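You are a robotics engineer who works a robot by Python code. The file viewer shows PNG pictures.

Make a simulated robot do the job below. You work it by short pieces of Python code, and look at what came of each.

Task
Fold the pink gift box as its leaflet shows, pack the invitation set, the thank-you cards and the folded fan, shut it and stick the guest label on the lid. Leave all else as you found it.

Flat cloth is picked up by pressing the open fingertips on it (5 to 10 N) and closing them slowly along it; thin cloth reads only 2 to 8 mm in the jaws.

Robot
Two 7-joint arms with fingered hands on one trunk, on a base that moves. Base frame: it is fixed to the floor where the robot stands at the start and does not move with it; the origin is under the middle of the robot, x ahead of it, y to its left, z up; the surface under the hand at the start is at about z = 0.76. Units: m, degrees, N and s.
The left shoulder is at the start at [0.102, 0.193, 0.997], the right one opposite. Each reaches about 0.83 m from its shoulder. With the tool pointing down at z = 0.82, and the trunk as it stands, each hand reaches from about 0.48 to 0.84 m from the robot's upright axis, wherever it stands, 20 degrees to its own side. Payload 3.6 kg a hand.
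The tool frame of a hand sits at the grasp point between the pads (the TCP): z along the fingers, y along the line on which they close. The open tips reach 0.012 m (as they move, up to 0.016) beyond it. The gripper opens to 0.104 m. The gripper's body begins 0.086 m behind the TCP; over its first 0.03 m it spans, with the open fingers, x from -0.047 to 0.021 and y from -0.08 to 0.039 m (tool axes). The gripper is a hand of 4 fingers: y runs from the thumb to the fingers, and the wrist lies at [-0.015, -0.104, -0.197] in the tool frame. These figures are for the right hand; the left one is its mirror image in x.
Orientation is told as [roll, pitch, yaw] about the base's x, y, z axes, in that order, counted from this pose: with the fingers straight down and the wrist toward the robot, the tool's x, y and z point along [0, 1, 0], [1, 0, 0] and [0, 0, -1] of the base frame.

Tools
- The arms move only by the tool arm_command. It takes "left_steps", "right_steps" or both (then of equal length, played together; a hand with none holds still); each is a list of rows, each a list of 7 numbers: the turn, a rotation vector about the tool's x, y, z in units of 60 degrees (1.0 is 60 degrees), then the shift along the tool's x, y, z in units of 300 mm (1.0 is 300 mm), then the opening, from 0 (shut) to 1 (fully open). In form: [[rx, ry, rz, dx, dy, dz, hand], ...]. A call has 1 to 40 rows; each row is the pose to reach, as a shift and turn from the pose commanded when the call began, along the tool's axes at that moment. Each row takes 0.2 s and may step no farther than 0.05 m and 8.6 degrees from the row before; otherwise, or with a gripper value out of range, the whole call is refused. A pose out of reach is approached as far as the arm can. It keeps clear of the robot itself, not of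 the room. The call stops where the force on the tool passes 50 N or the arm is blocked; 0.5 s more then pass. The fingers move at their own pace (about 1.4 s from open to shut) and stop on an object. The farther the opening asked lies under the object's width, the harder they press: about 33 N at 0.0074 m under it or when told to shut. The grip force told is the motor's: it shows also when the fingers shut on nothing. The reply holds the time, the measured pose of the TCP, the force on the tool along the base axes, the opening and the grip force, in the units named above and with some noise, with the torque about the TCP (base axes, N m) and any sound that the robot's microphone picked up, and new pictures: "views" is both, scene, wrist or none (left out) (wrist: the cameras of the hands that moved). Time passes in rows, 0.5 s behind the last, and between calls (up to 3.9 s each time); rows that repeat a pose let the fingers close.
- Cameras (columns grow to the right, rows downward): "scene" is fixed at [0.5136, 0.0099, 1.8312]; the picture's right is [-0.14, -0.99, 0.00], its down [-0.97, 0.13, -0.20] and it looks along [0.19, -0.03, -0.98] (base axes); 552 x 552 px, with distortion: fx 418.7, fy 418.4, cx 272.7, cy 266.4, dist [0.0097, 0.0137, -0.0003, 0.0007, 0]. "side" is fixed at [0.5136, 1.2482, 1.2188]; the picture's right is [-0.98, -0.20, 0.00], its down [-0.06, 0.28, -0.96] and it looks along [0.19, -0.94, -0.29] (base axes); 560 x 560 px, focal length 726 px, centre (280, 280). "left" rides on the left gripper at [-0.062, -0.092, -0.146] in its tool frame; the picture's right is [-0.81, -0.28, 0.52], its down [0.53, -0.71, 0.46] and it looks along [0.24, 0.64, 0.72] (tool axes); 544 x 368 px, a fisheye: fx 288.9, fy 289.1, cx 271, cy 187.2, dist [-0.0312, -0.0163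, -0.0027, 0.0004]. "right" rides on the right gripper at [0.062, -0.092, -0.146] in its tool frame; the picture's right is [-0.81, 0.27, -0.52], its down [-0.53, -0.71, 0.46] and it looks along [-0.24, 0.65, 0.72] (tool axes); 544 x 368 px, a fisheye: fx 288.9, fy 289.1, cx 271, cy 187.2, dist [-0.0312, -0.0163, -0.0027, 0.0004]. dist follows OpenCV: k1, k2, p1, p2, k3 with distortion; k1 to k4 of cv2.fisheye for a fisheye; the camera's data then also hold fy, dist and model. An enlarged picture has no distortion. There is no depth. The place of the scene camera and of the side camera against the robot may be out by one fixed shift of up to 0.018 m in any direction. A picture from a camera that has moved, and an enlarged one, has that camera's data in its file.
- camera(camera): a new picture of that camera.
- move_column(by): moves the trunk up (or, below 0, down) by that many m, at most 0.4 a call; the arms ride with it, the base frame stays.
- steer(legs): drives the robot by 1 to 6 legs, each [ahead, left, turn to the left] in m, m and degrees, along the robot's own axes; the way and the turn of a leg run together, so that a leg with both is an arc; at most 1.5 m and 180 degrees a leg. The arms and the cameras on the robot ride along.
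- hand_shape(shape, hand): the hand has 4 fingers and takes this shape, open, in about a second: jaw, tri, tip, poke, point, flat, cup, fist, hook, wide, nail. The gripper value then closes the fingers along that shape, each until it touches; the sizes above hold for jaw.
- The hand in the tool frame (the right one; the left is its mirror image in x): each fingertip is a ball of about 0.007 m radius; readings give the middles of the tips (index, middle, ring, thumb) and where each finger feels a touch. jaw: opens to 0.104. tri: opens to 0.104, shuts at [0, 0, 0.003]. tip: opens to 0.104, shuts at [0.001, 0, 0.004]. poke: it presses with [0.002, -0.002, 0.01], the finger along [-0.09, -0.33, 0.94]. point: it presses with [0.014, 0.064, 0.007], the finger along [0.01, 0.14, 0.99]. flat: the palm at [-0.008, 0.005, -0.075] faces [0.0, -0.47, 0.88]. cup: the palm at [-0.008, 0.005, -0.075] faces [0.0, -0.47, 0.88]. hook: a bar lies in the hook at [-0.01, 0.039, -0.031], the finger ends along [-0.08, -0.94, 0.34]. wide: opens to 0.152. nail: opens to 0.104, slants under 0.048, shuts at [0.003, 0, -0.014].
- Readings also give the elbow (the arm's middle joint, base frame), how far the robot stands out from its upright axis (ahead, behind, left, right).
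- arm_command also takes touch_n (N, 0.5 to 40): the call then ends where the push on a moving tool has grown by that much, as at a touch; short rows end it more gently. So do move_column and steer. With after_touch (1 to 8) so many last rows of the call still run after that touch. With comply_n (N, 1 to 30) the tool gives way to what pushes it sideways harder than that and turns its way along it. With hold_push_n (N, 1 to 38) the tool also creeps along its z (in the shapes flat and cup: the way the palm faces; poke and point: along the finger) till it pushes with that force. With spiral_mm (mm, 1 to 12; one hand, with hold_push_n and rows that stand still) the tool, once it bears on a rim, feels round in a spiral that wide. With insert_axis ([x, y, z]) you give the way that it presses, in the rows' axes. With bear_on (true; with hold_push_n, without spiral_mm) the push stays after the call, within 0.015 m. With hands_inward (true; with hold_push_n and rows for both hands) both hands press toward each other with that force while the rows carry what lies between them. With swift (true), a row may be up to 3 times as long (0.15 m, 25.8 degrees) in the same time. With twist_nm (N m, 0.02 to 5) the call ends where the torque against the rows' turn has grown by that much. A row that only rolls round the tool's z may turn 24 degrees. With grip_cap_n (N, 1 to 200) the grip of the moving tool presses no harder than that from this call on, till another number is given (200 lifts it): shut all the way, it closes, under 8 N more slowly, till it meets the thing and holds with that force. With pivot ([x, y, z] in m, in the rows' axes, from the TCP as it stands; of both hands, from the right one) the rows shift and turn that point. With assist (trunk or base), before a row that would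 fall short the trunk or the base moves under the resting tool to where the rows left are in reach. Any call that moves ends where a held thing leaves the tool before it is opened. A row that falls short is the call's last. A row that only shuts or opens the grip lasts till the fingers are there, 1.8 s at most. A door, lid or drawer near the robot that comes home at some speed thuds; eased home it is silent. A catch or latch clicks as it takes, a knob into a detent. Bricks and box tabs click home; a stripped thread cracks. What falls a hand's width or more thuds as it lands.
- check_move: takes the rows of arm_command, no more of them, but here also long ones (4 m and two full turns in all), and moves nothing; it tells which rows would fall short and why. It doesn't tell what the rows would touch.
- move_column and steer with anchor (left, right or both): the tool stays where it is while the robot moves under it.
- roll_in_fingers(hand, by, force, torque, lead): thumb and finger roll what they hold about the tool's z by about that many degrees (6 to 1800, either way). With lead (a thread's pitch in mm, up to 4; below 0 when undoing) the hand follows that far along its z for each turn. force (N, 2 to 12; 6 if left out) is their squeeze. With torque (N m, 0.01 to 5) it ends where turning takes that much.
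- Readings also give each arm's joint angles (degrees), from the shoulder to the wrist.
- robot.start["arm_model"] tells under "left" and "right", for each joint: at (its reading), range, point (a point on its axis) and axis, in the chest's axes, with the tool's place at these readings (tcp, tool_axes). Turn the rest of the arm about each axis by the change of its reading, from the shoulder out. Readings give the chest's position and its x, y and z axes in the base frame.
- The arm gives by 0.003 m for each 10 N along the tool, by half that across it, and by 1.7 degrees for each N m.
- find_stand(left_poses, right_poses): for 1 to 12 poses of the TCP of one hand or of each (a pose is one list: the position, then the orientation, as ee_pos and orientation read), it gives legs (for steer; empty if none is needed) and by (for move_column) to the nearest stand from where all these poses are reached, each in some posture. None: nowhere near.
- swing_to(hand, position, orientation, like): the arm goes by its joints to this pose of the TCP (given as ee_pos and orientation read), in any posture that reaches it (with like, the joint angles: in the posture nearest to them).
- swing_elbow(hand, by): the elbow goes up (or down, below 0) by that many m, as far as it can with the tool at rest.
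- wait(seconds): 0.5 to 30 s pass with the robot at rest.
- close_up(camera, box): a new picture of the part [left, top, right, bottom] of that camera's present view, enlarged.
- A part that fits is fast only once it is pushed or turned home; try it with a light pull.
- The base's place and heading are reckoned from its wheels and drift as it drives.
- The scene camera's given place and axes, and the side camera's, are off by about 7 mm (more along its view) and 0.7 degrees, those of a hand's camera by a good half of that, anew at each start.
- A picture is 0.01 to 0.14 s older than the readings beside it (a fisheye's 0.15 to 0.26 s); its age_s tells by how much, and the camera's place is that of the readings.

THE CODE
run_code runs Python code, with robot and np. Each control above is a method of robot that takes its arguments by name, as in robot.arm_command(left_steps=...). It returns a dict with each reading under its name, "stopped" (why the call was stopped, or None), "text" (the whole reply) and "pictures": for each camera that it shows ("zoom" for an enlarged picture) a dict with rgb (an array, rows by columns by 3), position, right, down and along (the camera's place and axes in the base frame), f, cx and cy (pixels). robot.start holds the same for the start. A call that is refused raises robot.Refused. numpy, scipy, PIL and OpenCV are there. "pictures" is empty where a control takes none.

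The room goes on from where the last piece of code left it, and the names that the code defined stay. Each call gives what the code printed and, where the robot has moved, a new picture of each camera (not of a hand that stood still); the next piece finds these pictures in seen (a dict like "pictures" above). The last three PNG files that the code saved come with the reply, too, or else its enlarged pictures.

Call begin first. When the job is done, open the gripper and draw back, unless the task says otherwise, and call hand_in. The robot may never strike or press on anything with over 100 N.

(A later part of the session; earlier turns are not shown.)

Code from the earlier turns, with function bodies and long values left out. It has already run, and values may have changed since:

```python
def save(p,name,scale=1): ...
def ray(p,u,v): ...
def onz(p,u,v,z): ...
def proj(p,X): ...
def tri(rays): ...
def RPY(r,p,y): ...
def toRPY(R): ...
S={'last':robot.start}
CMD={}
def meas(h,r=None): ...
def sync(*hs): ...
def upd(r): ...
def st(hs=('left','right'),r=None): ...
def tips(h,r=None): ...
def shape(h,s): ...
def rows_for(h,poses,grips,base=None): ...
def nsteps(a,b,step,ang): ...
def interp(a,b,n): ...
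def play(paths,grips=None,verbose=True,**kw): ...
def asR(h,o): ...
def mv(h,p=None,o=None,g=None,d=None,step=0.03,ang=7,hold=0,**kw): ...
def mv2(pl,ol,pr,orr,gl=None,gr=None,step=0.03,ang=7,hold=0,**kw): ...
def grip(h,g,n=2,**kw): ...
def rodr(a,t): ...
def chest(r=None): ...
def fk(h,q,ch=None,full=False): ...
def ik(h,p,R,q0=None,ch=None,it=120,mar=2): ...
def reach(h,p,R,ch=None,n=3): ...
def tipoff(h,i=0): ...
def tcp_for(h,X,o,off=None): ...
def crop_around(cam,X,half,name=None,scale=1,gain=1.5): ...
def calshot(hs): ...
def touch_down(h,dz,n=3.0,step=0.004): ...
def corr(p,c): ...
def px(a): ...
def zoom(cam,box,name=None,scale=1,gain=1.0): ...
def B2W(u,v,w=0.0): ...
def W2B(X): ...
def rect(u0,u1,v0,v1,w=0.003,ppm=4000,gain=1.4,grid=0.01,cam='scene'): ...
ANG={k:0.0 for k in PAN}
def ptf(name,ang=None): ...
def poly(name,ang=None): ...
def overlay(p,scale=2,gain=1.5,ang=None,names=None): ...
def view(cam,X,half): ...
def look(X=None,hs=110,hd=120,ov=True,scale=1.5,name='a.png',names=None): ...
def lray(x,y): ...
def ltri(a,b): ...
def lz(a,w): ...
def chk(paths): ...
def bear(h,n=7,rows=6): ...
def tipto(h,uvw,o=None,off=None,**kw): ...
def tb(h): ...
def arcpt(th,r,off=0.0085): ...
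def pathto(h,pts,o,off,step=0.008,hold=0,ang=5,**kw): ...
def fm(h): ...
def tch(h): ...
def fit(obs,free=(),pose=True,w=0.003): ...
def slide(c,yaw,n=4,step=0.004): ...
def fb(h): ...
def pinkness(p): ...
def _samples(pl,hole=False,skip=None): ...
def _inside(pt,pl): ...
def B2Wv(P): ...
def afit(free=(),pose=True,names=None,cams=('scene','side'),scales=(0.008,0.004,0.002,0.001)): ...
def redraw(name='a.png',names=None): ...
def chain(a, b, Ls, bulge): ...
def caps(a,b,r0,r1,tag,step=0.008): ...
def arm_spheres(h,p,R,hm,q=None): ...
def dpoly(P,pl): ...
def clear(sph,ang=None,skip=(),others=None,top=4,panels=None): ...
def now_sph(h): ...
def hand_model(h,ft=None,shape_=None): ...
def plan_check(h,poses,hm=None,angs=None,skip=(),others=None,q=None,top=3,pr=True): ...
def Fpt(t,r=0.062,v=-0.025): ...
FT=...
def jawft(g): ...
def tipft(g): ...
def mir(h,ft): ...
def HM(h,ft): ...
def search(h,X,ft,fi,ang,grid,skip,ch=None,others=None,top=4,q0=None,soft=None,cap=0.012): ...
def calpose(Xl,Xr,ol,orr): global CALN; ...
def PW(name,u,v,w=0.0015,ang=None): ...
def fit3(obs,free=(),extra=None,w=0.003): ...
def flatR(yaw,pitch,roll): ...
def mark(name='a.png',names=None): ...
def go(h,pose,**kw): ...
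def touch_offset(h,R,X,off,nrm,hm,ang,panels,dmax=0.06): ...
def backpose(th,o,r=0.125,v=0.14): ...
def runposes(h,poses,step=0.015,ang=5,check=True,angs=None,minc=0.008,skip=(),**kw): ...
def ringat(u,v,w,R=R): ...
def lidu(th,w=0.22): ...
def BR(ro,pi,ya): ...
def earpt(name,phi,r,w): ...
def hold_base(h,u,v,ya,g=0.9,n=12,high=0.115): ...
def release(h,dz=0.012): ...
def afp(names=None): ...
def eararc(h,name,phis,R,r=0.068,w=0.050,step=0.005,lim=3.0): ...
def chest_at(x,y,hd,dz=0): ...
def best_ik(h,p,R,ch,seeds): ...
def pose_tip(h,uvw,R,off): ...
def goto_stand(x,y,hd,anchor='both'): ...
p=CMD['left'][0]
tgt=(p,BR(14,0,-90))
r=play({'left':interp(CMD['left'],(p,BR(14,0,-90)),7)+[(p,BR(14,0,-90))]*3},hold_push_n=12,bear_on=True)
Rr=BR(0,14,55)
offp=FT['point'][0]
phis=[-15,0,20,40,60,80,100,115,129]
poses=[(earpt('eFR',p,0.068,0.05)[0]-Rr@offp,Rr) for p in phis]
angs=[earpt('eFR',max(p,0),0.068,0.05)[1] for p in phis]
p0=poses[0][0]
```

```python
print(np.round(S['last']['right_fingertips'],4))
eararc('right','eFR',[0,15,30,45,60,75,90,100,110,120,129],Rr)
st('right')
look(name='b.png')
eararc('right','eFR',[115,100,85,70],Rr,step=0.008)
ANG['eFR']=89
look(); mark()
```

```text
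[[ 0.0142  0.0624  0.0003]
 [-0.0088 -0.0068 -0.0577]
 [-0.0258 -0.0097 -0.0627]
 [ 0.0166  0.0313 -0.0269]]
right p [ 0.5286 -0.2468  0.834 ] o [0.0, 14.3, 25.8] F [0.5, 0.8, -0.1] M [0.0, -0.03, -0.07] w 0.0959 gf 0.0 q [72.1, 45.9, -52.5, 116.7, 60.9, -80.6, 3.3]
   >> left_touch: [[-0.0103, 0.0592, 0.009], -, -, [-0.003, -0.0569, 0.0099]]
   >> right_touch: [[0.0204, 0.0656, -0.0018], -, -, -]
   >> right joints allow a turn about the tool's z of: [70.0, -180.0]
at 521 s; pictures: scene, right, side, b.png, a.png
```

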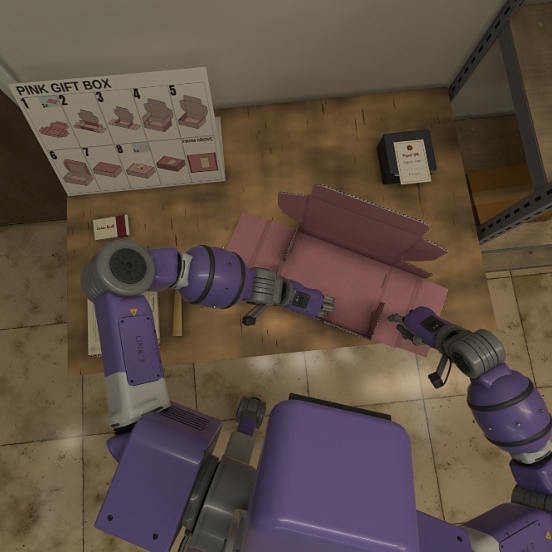

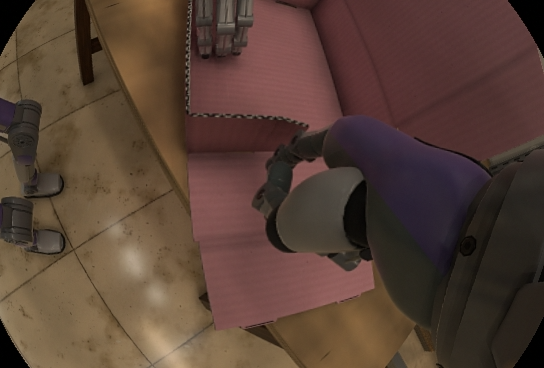

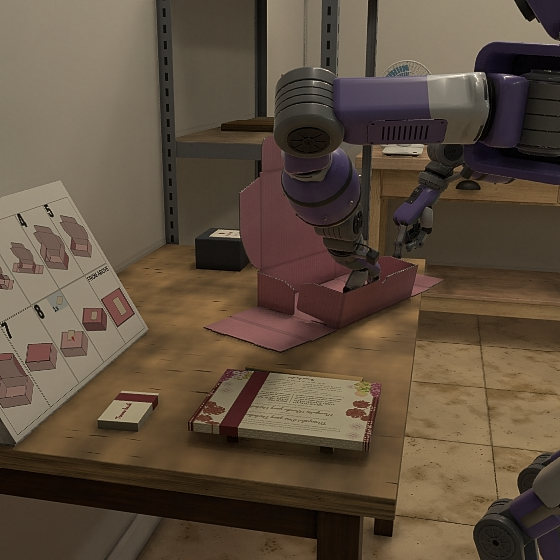

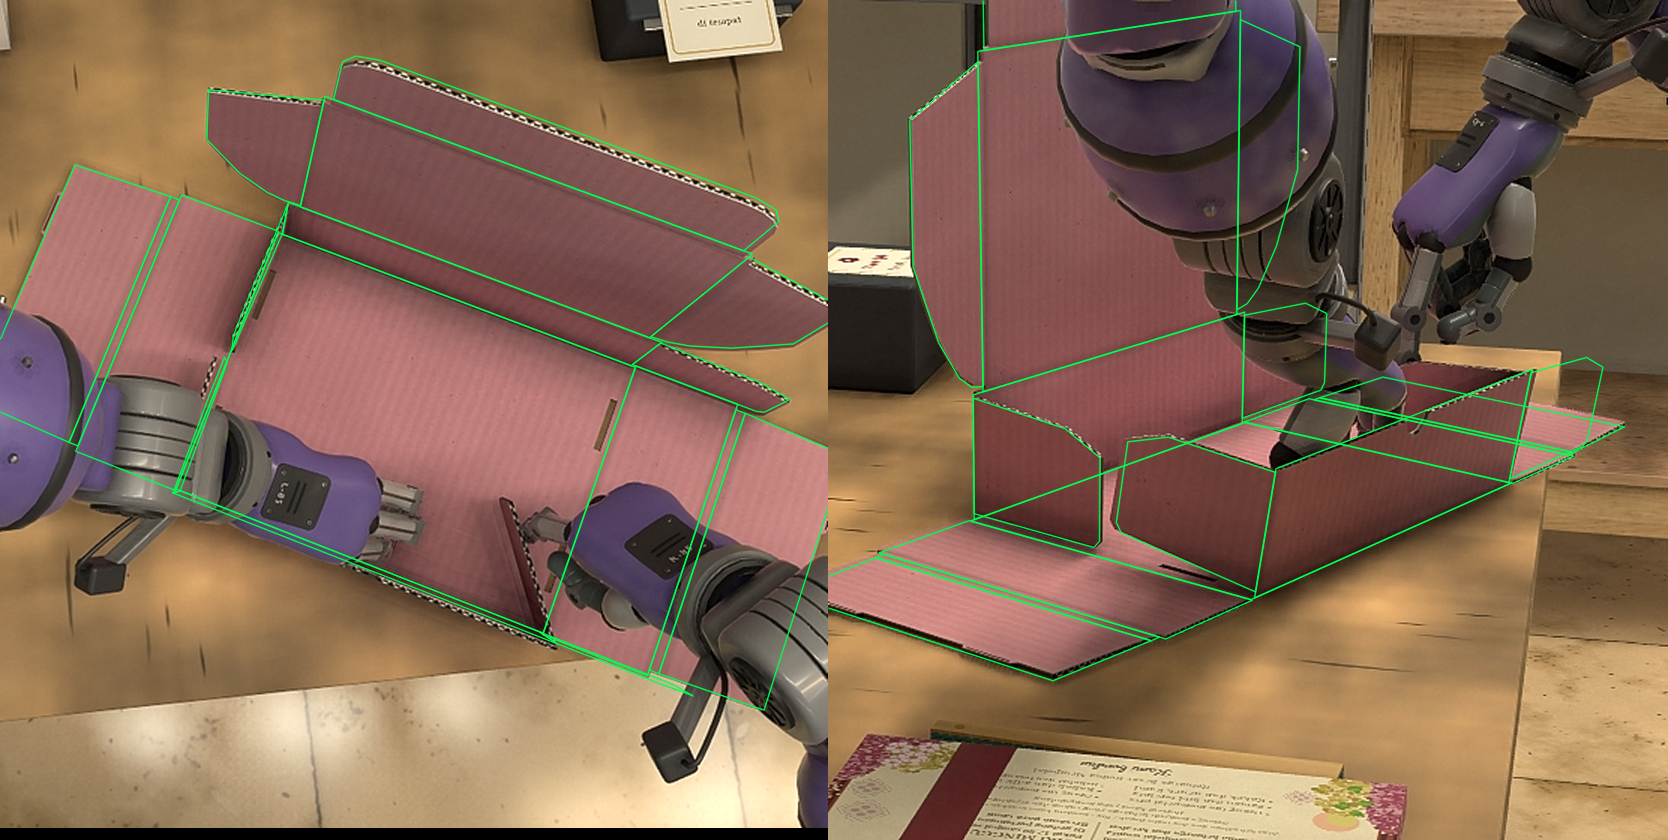

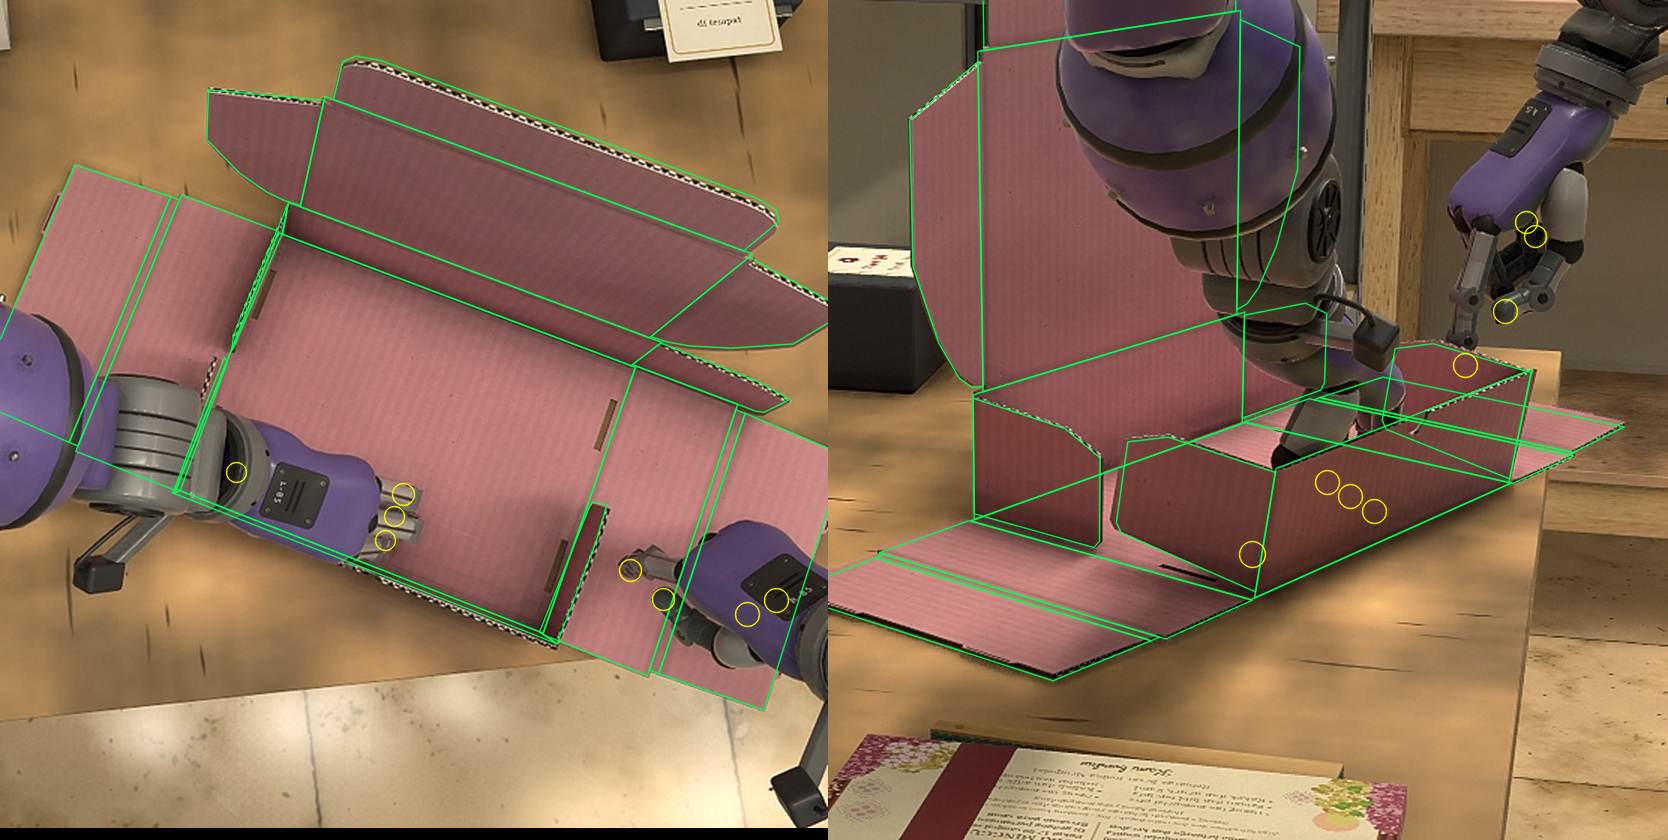

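```python
ANG['F']=80
Rp=BR(0,-30,35)
def wallpt(B,v,h=0.055):
    a=dict(ANG); a['B']=B
    return PW('B',0.097+h,v,0.003+0.007,a),a
Bs=[105,90,80,72]
poses=[(wallpt(b,-0.085)[0]-Rp@offp,Rp) for b in Bs]
angs=[wallpt(min(b,89.6),-0.085)[1] for b in Bs]
plan_check('right',poses,angs=angs,skip=[('index2','B')],others=now_sph('left'))
phis=[-15,0,20,40,60,80,100,115,129]
a0=dict(ANG); ANG['B']=83
poses2=[(earpt('eBR',p,0.068,0.05)[0]-Rr@offp,Rr) for p in phis]
angs2=[earpt('eBR',max(p,0),0.068,0.05)[1] for p in phis]
plan_check('right',poses2,angs=angs2,skip=[('index2','eBR')],others=now_sph('left'))
ANG['B']=a0['B']
```

```text
0 ik0.0000 [ 44.  41. -38. 103.  33. -22.   8.] [(0.0033, 'thumb0', 'eFR'), (0.0174, 'index1', 'B'), (0.0179, 'index1', 'lid')]
1 ik0.0000 [ 47.  41. -40. 101.  36. -22.   7.] [(0.0035, 'index1', 'B'), (0.0035, 'index1', 'lid'), (0.0134, 'thumb0', 'eFR')]
2 ik0.0000 [ 49.  40. -41.  99.  37. -22.   7.] [(0.0058, 'index1', 'B'), (0.006, 'index1', 'lid'), (0.0151, 'ring0', 'eBR')]
3 ik0.0002 [ 51.  40. -42.  97.  38. -21.   6.] [(0.0079, 'index1', 'B'), (0.0082, 'index1', 'lid'), (0.0161, 'ring0', 'eBR')]
0 ik0.0001 [ 87.  34. -51.  63.  72. -76. -37.] [(0.0119, 'thumb2', 'eBR'), (0.0159, 'palm', 'wR'), (0.0419, 'index2', 'table')]
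1 ik0.0000 [ 85.  38. -50.  70.  72. -76. -34.] [(0.0015, 'index1', 'eBR'), (0.0172, 'palm', 'wR'), (0.0424, 'index2', 'oR')]
2 ik0.0000 [ 82.  42. -50.  78.  72. -76. -30.] [(-0.0005, 'index1', 'eBR'), (0.0229, 'index0', 'wR'), (0.0439, 'index2', 'oR')]
3 ik0.0000 [ 79.  44. -50.  86.  72. -76. -25.] [(-0.0026, 'index1', 'eBR'), (0.03, 'palm', 'wR'), (0.0466, 'index2', 'oR')]
4 ik0.0000 [ 78.  45. -50.  92.  70. -77. -20.] [(-0.0045, 'index1', 'eBR'), (0.0298, 'palm', 'wR'), (0.0487, 'index2', 'oR')]
5 ik0.0000 [ 78.  45. -51.  95.  69. -77. -16.] [(-0.0061, 'index1', 'eBR'), (0.033, 'palm', 'wR'), (0.0444, 'index2', 'eFR')]
6 ik0.0000 [ 78.  42. -52.  97.  67. -78. -12.] [(-0.0072, 'index1', 'eBR'), (0.0338, 'thumb2', 'eFR'), (0.0355, 'palm', 'wR')]
7 ik0.0000 [ 79.  40. -53.  96.  65. -78. -11.] [(-0.0075, 'index1', 'eBR'), (0.0322, 'palm', 'wR'), (0.0329, 'thumb2', 'eFR')]
8 ik0.0000 [ 80.  37. -54.  94.  64. -78. -10.] [(-0.0073, 'index1', 'eBR'), (0.0252, 'palm', 'wR'), (0.0261, 'palm', 'lid')]
at 521 s; pictures: none, as the robot has not moved
```

```python
Rp=BR(0,-24,30)
Bs=[108,90,80,70]
poses=[(wallpt(b,-0.085,0.06)[0]-Rp@offp,Rp) for b in Bs]
angs=[wallpt(min(b,89.6),-0.085)[1] for b in Bs]
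w,q=plan_check('right',poses,angs=angs,skip=[('index2','B')],others=now_sph('left'))
c=CMD['right']
runposes('right',[(c[0]+[0,0,0.065],c[1]),(poses[0][0]+[0,0,0.055],Rp),poses[0]],minc=0.006)
r=runposes('right',poses[1:],step=0.004,check=False,hold=2,touch_n=6); st('right'); print(r['stopped'])
runposes('right',poses[1::-1],step=0.005,check=False,hold=1)
ANG['B']=83
look(); mark()
```

```text
0 ik0.0001 [ 45.  41. -39. 109.  22. -36.  23.] [(-0.0058, 'thumb0', 'eFR'), (0.0204, 'index1', 'B'), (0.0204, 'index1', 'lid')]
1 ik0.0000 [ 49.  40. -40. 106.  25. -36.  21.] [(0.0024, 'index1', 'lid'), (0.003, 'index1', 'B'), (0.0097, 'thumb0', 'eFR')]
2 ik0.0003 [ 51.  39. -41. 104.  26. -35.  20.] [(0.0046, 'index2', 'lid'), (0.0051, 'index1', 'B'), (0.0178, 'thumb0', 'eFR')]
3 ik0.0003 [ 53.  39. -42. 102.  27. -34.  19.] [(0.0061, 'index2', 'lid'), (0.0076, 'index1', 'B'), (0.0219, 'ring0', 'eBR')]
right min clearance (-0.0058, 'thumb0', 'eFR', 18, 19)
Traceback (most recent call last):
  File "code92", line 7, in <module>
    runposes('right',[(c[0]+[0,0,0.065],c[1]),(poses[0][0]+[0,0,0.055],Rp),poses[0]],minc=0.006)
    ~~~~~~~~^^^^^^^^^^^^^^^^^^^^^^^^^^^^^^^^^^^^^^^^^^^^^^^^^^^^^^^^^^^^^^^^^^^^^^^^^^^^^^^^^^^^
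  File "code63", line 15, in runposes
    if worst[0]<minc: raise RuntimeError('too close')
                      ^^^^^^^^^^^^^^^^^^^^^^^^^^^^^^^
RuntimeError: too close
at 521 s; pictures: none, as the robot has not moved
```

```python
best=None
for pi in (-15,-25,-35):
    for ya in (30,45,60):
        for v in (-0.06,-0.085):
            R_=BR(0,pi,ya); w=9
            for b in (106,90,72):
                X,_=wallpt(b,v,0.062); a=wallpt(min(b,89.6),v)[1]
                c=clear(arm_spheres('right',X-R_@offp,R_,hand_model('right')),a,[('index2','B'),('index2','lid'),('index1','B'),('index1','lid')],now_sph('left'),1)[0]
                if c[0]<w: w=c[0]; cc=c
            print(pi,ya,v,cc)
```

```text
-15 30 -0.06 (0.0084, 'index0', 'lid')
-15 30 -0.085 (0.0071, 'thumb0', 'eFR')
-15 45 -0.06 (-0.0002, 'ring0', 'lid')
-15 45 -0.085 (0.0002, 'ring0', 'wR')
-15 60 -0.06 (-0.0122, 'palm', 'wR')
-15 60 -0.085 (-0.0122, 'palm', 'wR')
-25 30 -0.06 (-0.0003, 'thumb0', 'eFR')
-25 30 -0.085 (-0.0046, 'thumb0', 'eFR')
-25 45 -0.06 (0.002, 'ring0', 'wR')
-25 45 -0.085 (0.0041, 'ring0', 'eBR')
-25 60 -0.06 (-0.0111, 'palm', 'wR')
-25 60 -0.085 (-0.0111, 'palm', 'wR')
-35 30 -0.06 (-0.0162, 'thumb0', 'eFR')
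-35 30 -0.085 (-0.0069, 'thumb0', 'eFR')
-35 45 -0.06 (0.0018, 'thumb0', 'eFR')
-35 45 -0.085 (0.0033, 'ring0', 'eBR')
-35 60 -0.06 (-0.0095, 'ring0', 'wR')
-35 60 -0.085 (-0.0092, 'ring1', 'eBR')
at 521 s; pictures: none, as the robot has not moved
```

```python
Rp=BR(0,-32,25)
Bs=[103,90,80,71]
poses=[(wallpt(b,-0.075,0.10)[0]-Rp@offp,Rp) for b in Bs]
angs=[wallpt(min(b,89.6),-0.085)[1] for b in Bs]
w,q=plan_check('right',poses,angs=angs,skip=[('index2','lid')],others=now_sph('left'))
c=CMD['right']
runposes('right',[(c[0]+[0,0,0.065],c[1]),(poses[0][0]+[0,0,0.02],Rp),poses[0]],minc=0.006)
r=runposes('right',poses[1:],step=0.004,check=False,hold=2,touch_n=6); st('right'); print(r['stopped'])
runposes('right',poses[1::-1],step=0.005,check=False,hold=1)
ANG['B']=83
look(); mark()
```

```text
0 ik0.0000 [ 39.  36. -34. 116.   6. -36.  32.] [(0.0151, 'thumb0', 'eFR'), (0.0277, 'index1', 'lid'), (0.0313, 'index2', 'B')]
1 ik0.0000 [ 43.  36. -36. 112.   8. -36.  31.] [(0.0055, 'index1', 'lid'), (0.02, 'index2', 'B'), (0.0254, 'thumb0', 'eFR')]
2 ik0.0000 [ 46.  35. -37. 109.  10. -35.  30.] [(0.0074, 'index1', 'lid'), (0.0194, 'index2', 'B'), (0.026, 'ring0', 'wR')]
3 ik0.0000 [ 49.  34. -38. 105.  12. -34.  29.] [(0.0097, 'index1', 'lid'), (0.0191, 'index2', 'B'), (0.0263, 'ring0', 'wR')]
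right min clearance (0.0149, 'index1', 'eFR', 0, 18)
right p [ 0.6764 -0.2851  0.824 ] o [-0.2, -32.4, -3.8] F [0.0, 0.7, 0.8] M [-0.02, -0.02, -0.01] w 0.0962 gf 0.1 q [48.7, 34.4, -38.1, 105.3, 10.5, -33.3, 30.6]
   >> left_touch: [[-0.0102, 0.059, 0.0087], -, -, [-0.0195, -0.0335, -0.0654]]
   >> right joints allow a turn about the tool's z of: [90.0, -30.0]
None
at 533 s; pictures: scene, right, left, side, a.png
```

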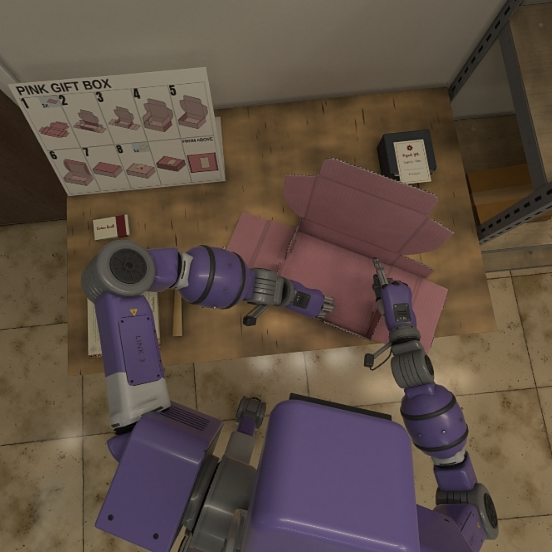

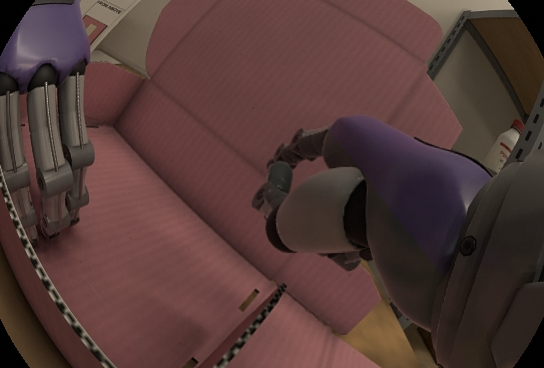

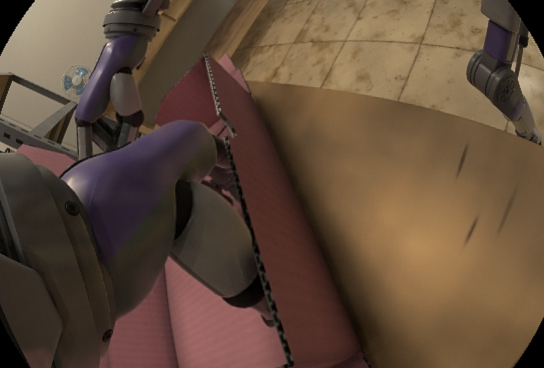

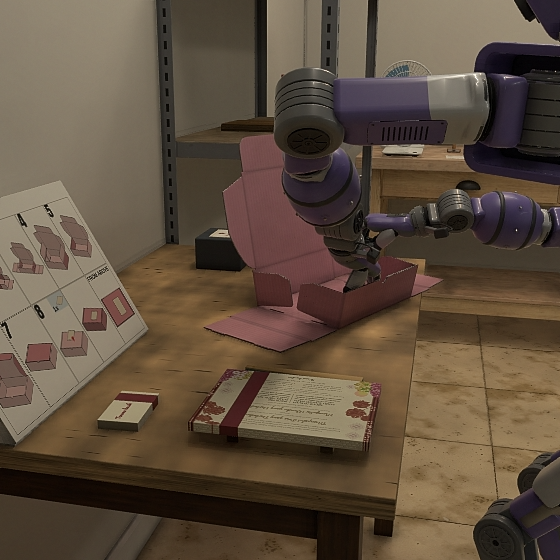

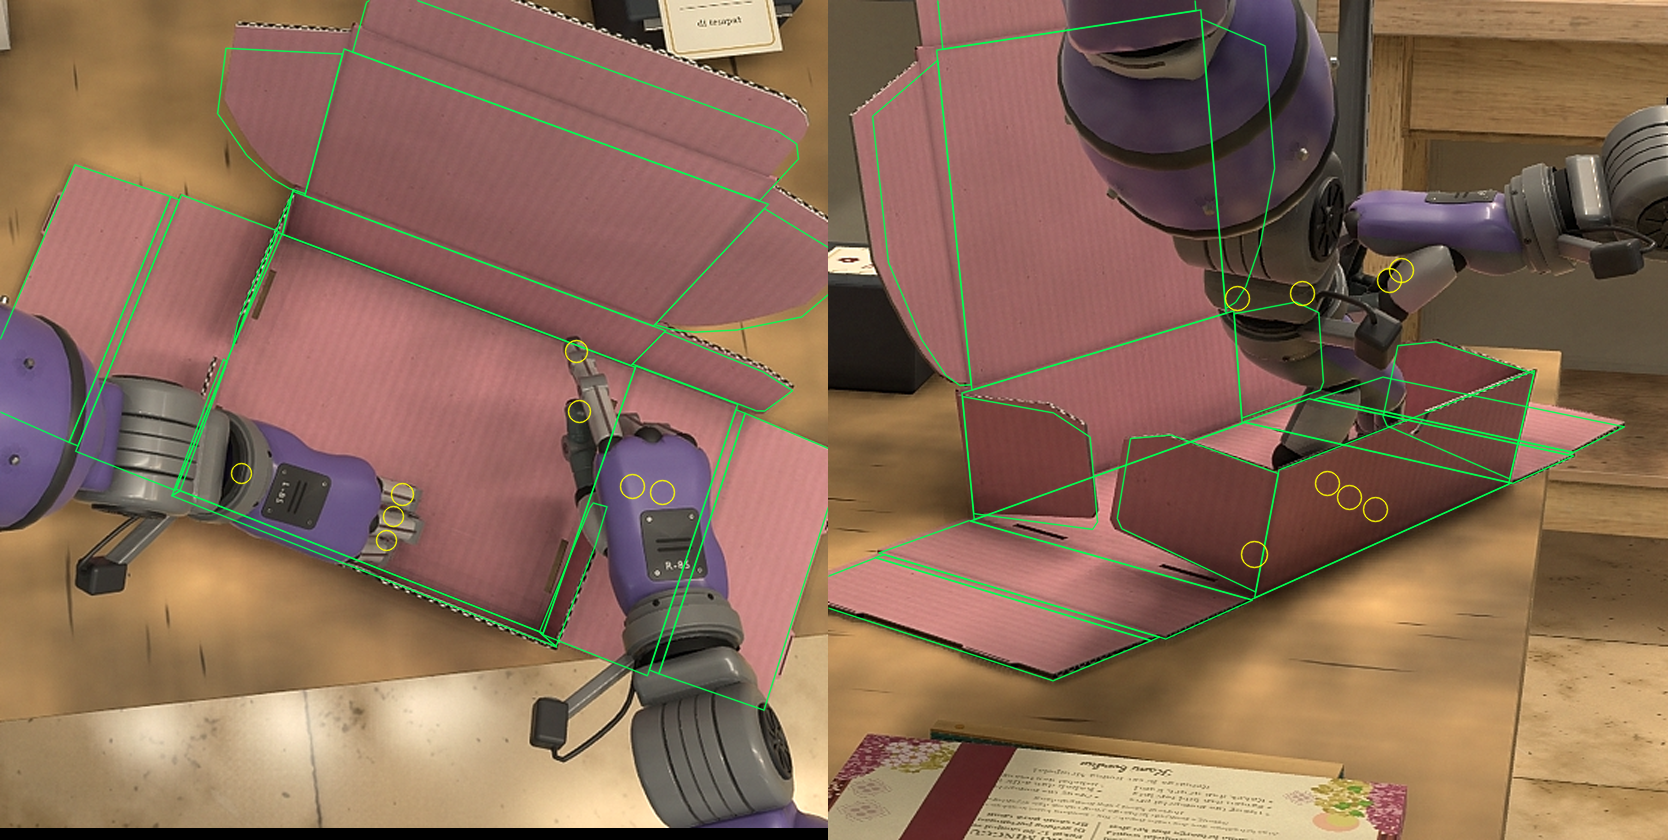

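```python
fit([('lid',0.3595,0.12,(919,47)),('eBL',0.152,0.221,(1087,423)),('B',0.17,0.1283,(961,394)),('wL',0.331,0.184,(852,115)),('wL',0.331,0.184,(237,24)),('eBR',0.152,0.221,(796,386))],free=('B','lid'),pose=False)
redraw()
phis=[-15,0,20,40,60,80,100,115,129]
poses2=[(earpt('eBR',p,0.068,0.05)[0]-Rr@offp,Rr) for p in phis]
angs2=[earpt('eBR',max(p,0),0.068,0.05)[1] for p in phis]
plan_check('right',poses2,angs=angs2,skip=[('index2','eBR')],others=now_sph('left'),q=[87,34,-51,63,72,-76,-37])
```

```text
BOX {'c': array([ 0.6633, -0.1505]), 'yaw': -28.875} {'B': 86.1, 'lid': -10.5} res mm [  4.4  13.1   4.3   1.3   2.8 426.9]
0 ik0.0000 [ 87.  35. -51.  64.  72. -76. -36.] [(0.0124, 'palm', 'wR'), (0.0133, 'thumb2', 'eBR'), (0.0433, 'index2', 'table')]
1 ik0.0000 [ 84.  38. -50.  71.  72. -76. -33.] [(0.003, 'index1', 'eBR'), (0.0187, 'palm', 'wR'), (0.0425, 'index2', 'oR')]
2 ik0.0000 [ 81.  42. -50.  79.  72. -76. -29.] [(0.0012, 'index1', 'eBR'), (0.0247, 'index0', 'wR'), (0.0431, 'index2', 'oR')]
3 ik0.0000 [ 79.  45. -50.  87.  72. -76. -24.] [(-0.0009, 'index1', 'eBR'), (0.0341, 'index0', 'wR'), (0.0445, 'index2', 'oR')]
4 ik0.0000 [ 78.  46. -50.  92.  70. -76. -20.] [(-0.0031, 'index1', 'eBR'), (0.0368, 'palm', 'wR'), (0.0457, 'index2', 'oR')]
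5 ik0.0000 [ 77.  45. -51.  96.  68. -77. -15.] [(-0.0051, 'index1', 'eBR'), (0.0396, 'palm', 'wR'), (0.0422, 'index2', 'eFR')]
6 ik0.0000 [ 78.  43. -52.  97.  66. -77. -12.] [(-0.0066, 'index1', 'eBR'), (0.0296, 'thumb2', 'eFR'), (0.0414, 'palm', 'wR')]
7 ik0.0000 [ 79.  40. -53.  96.  65. -78. -10.] [(-0.0074, 'index1', 'eBR'), (0.0285, 'thumb2', 'eFR'), (0.0383, 'palm', 'wR')]
8 ik0.0000 [ 80.  37. -54.  94.  64. -78. -10.] [(-0.0078, 'index1', 'eBR'), (0.0314, 'palm', 'wR'), (0.0321, 'palm', 'lid')]
at 533 s; pictures: a.png
```

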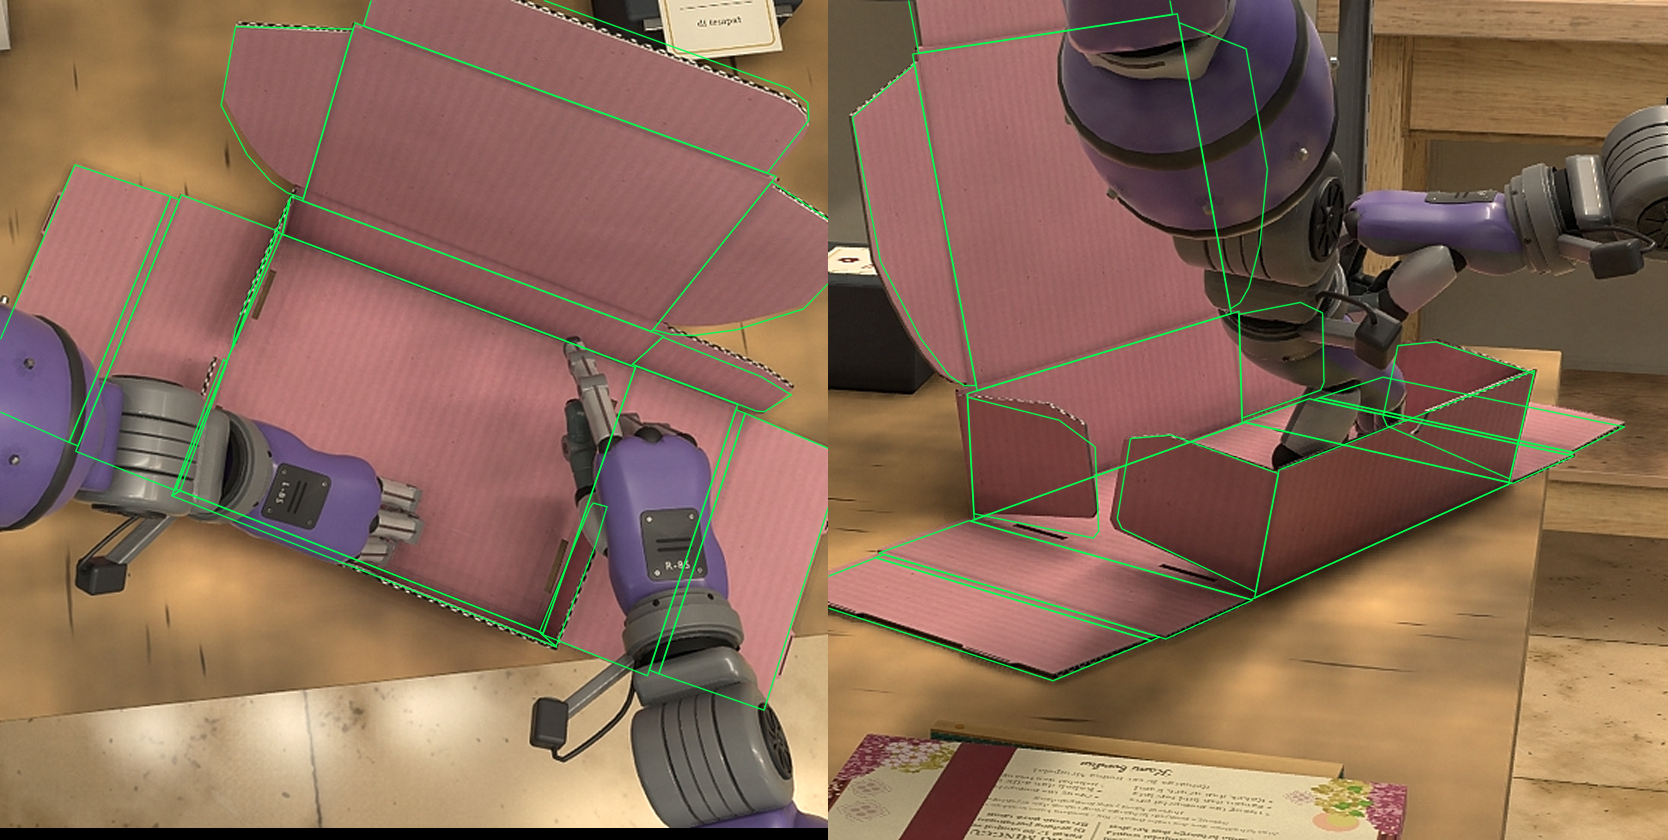

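```python
fit([('lid',0.3595,0.12,(919,47)),('eBL',0.152,0.221,(1087,423)),('B',0.17,0.1283,(961,394)),('wL',0.331,0.184,(852,115)),('wL',0.331,0.184,(237,24)),('eBR',0.152,-0.221,(796,386))],free=('B','lid'),pose=False)
pS=earpt('eBR',-16,0.068,0.05)[0]-Rr@offp
c=CMD['right']
# route: back out, over the side panel, round the ear's tip
w1=(tcp_for('right',B2W(0.03,-0.2,0.125),Rr,offp),Rr)
w2=(tcp_for('right',B2W(0.06,-0.255,0.06),Rr,offp),Rr)
w3=(tcp_for('right',B2W(0.137,-0.25,0.048),Rr,offp),Rr)
w0=(tcp_for('right',B2W(0.05,-0.11,0.135),Rp,offp),Rp)
print(W2B(pS+Rr@offp))
plan_check('right',[w0,w1,w2,w3,(pS,Rr)],others=now_sph('left'))
print(pS, fk('right',ik('right',*w3)[0],full=True)[2][[3,5]])
```

```text
BOX {'c': array([ 0.6633, -0.1505]), 'yaw': -28.875} {'B': 79.3, 'lid': -0.8} res mm [3.4 1.4 2.4 0.8 2.2 2.2]
[ 0.1327 -0.1913  0.0456]
0 ik0.0002 [ 37.  45. -31. 124.  11. -39.  35.] [(0.0505, 'thumb0', 'eFR'), (0.0644, 'index2', 'lid'), (0.0649, 'index2', 'wR')]
1 ik0.0000 [ 86.  55. -53.  99.  80. -80. -18.] [(0.0788, 'palm', 'wR'), (0.091, 'index2', 'eBR'), (0.0922, 'index2', 'eFR')]
2 ik0.0000 [ 82.  53. -53.  83.  81. -73. -33.] [(0.0451, 'index1', 'eBR'), (0.0507, 'index2', 'iR'), (0.0537, 'index2', 'table')]
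3 ik0.0001 [ 91.  37. -55.  54.  79. -74. -47.] [(0.0337, 'index2', 'eBR'), (0.0417, 'index2', 'table'), (0.056, 'index2', 'iR')]
4 ik0.0001 [ 90.  35. -57.  61.  76. -73. -37.] [(0.0102, 'thumb2', 'eBR'), (0.0141, 'palm', 'wR'), (0.0393, 'index2', 'table')]
[ 0.6378 -0.4215  0.8202] [[ 0.3045 -0.4029  1.0643]
 [ 0.5714 -0.5118  1.0392]]
at 533 s; pictures: none, as the robot has not moved
```

```python
runposes('right',[w0,w1,w2,w3,(pS,Rr)],minc=0.006)
st('right')
eararc('right','eBR',[0,15,30,45],Rr)
look(); mark()
```

```text
right min clearance (0.0102, 'thumb2', 'eBR', 31, 32)
right p [ 0.6385 -0.4204  0.8202] o [0.0, 14.3, 26.1] F [0.0, 0.3, -0.7] M [0.04, -0.02, -0.01] w 0.0962 gf 0.1 q [88.7, 33.6, -53.7, 60.7, 73.0, -74.4, -37.1]
   >> left_touch: [[-0.0097, 0.0586, 0.0087], -, -, [-0.0037, -0.0557, 0.0105]]
   >> right joints allow a turn about the tool's z of: [140.0, -30.0]
at 544 s; pictures: scene, right, side, a.png
```

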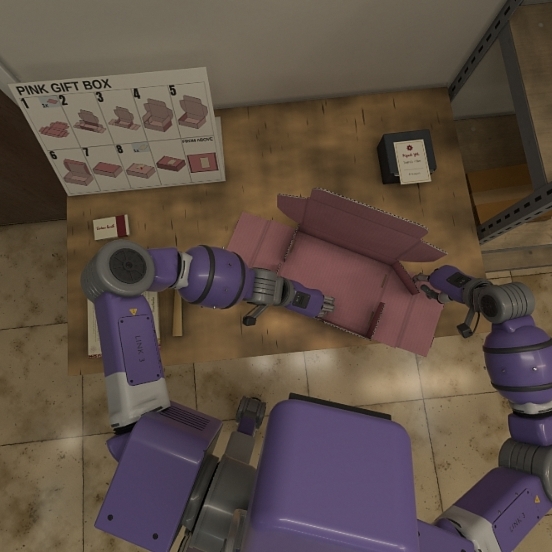

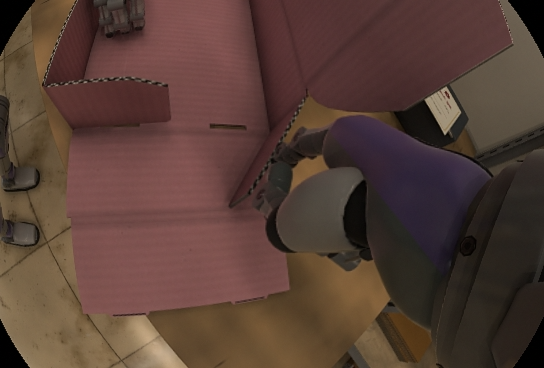

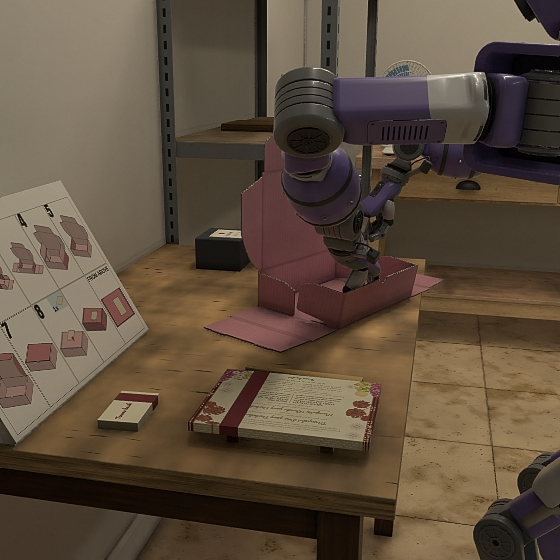

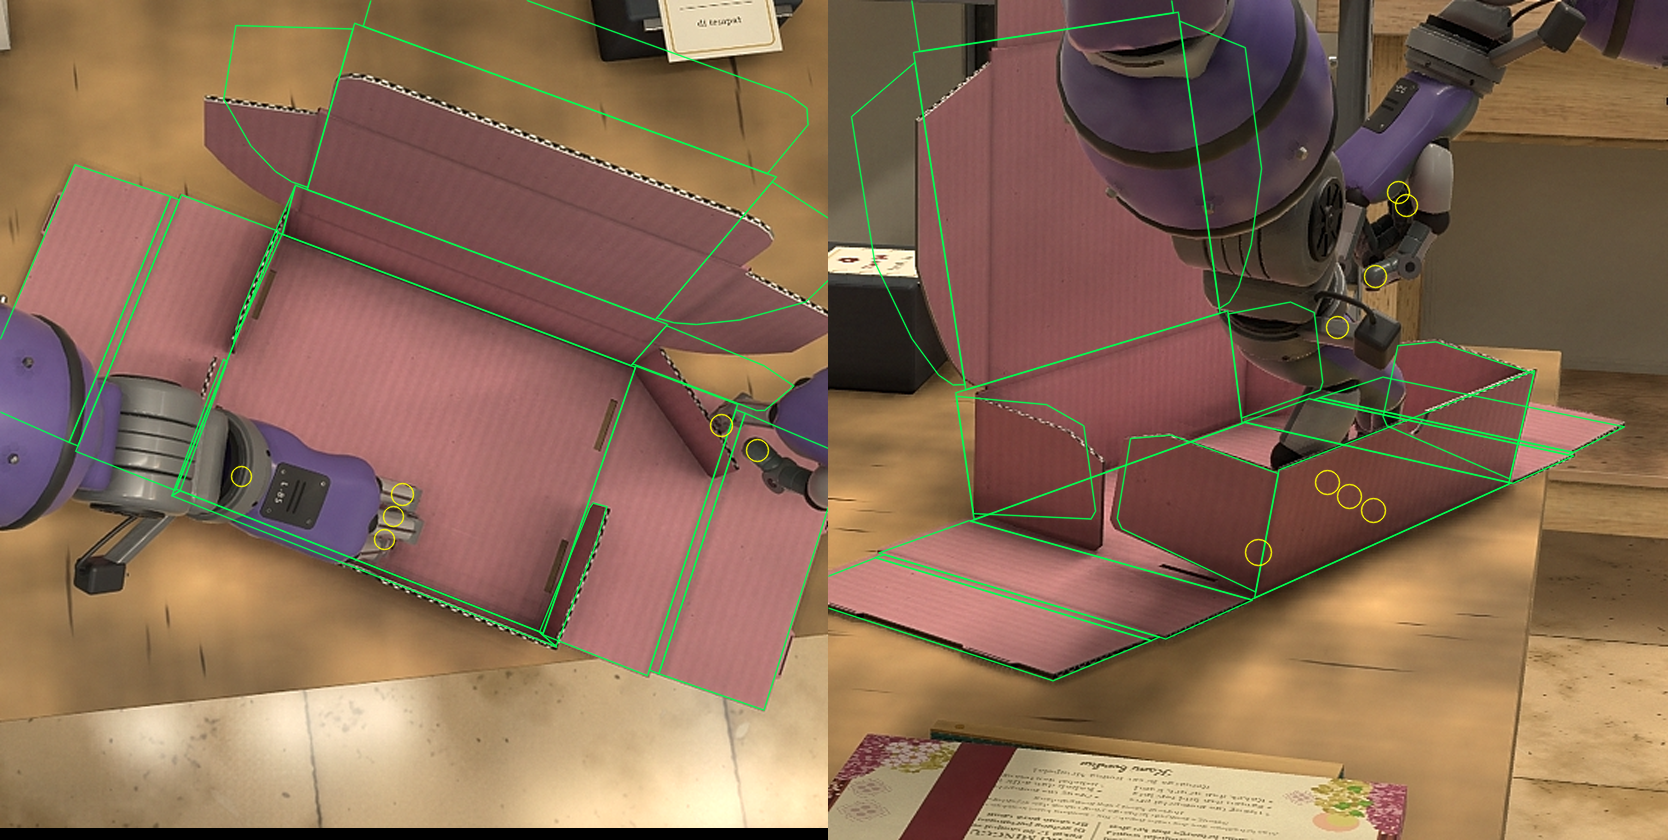

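```python
ANG['B']=90.3; ANG['lid']=-0.5
phis=[45,60,80,100,115,129]
poses2=[(earpt('eBR',p,0.068,0.05)[0]-Rr@offp,Rr) for p in phis]
angs2=[earpt('eBR',max(p,0),0.068,0.05)[1] for p in phis]
plan_check('right',poses2,angs=angs2,skip=[('index2','eBR'),('index1','eBR')],others=now_sph('left'))
eararc('right','eBR',[50,60,75,90,100,110,120,129],Rr)
st('right')
look(name='b.png')
eararc('right','eBR',[115,100,85,72],Rr,step=0.008)
ANG['eBR']=89
look(); mark()
```

```text
0 ik0.0003 [ 80.  47. -54.  89.  73. -74. -22.] [(0.0183, 'index0', 'eBR'), (0.025, 'palm', 'wR'), (0.042, 'index2', 'oR')]
1 ik0.0000 [ 79.  48. -54.  93.  72. -74. -19.] [(0.0174, 'index0', 'eBR'), (0.0218, 'palm', 'wR'), (0.0419, 'index2', 'oR')]
2 ik0.0000 [ 79.  47. -55.  97.  70. -74. -14.] [(0.0167, 'index0', 'eBR'), (0.0216, 'palm', 'wR'), (0.0375, 'index2', 'eFR')]
3 ik0.0000 [ 79.  44. -56.  98.  68. -75. -11.] [(0.0165, 'index0', 'eBR'), (0.0237, 'palm', 'wR'), (0.0244, 'thumb2', 'eFR')]
4 ik0.0000 [ 80.  42. -57.  97.  66. -75.  -9.] [(0.0166, 'index0', 'eBR'), (0.0205, 'palm', 'wR'), (0.0228, 'thumb2', 'eFR')]
5 ik0.0000 [ 81.  39. -57.  95.  65. -76.  -8.] [(0.0134, 'palm', 'wR'), (0.0146, 'palm', 'lid'), (0.0169, 'index0', 'eBR')]
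right p [ 0.6032 -0.2904  0.8246] o [-0.4, 13.9, 25.9] F [-1.0, -0.4, 0.3] M [0.05, -0.03, 0.03] w 0.0 gf 0.0 q [80.5, 38.4, -56.6, 94.9, 64.4, -75.9, -8.5]
   >> left_touch: [[-0.0077, 0.0549, 0.0094], -, -, [-0.0049, -0.0581, 0.0104]]
   >> right_touch: [[0.0131, 0.0685, -0.0176], -, -, -]
   >> right joints allow a turn about the tool's z of: [190.0, -90.0]
at 554 s; pictures: scene, right, side, b.png, a.png
```

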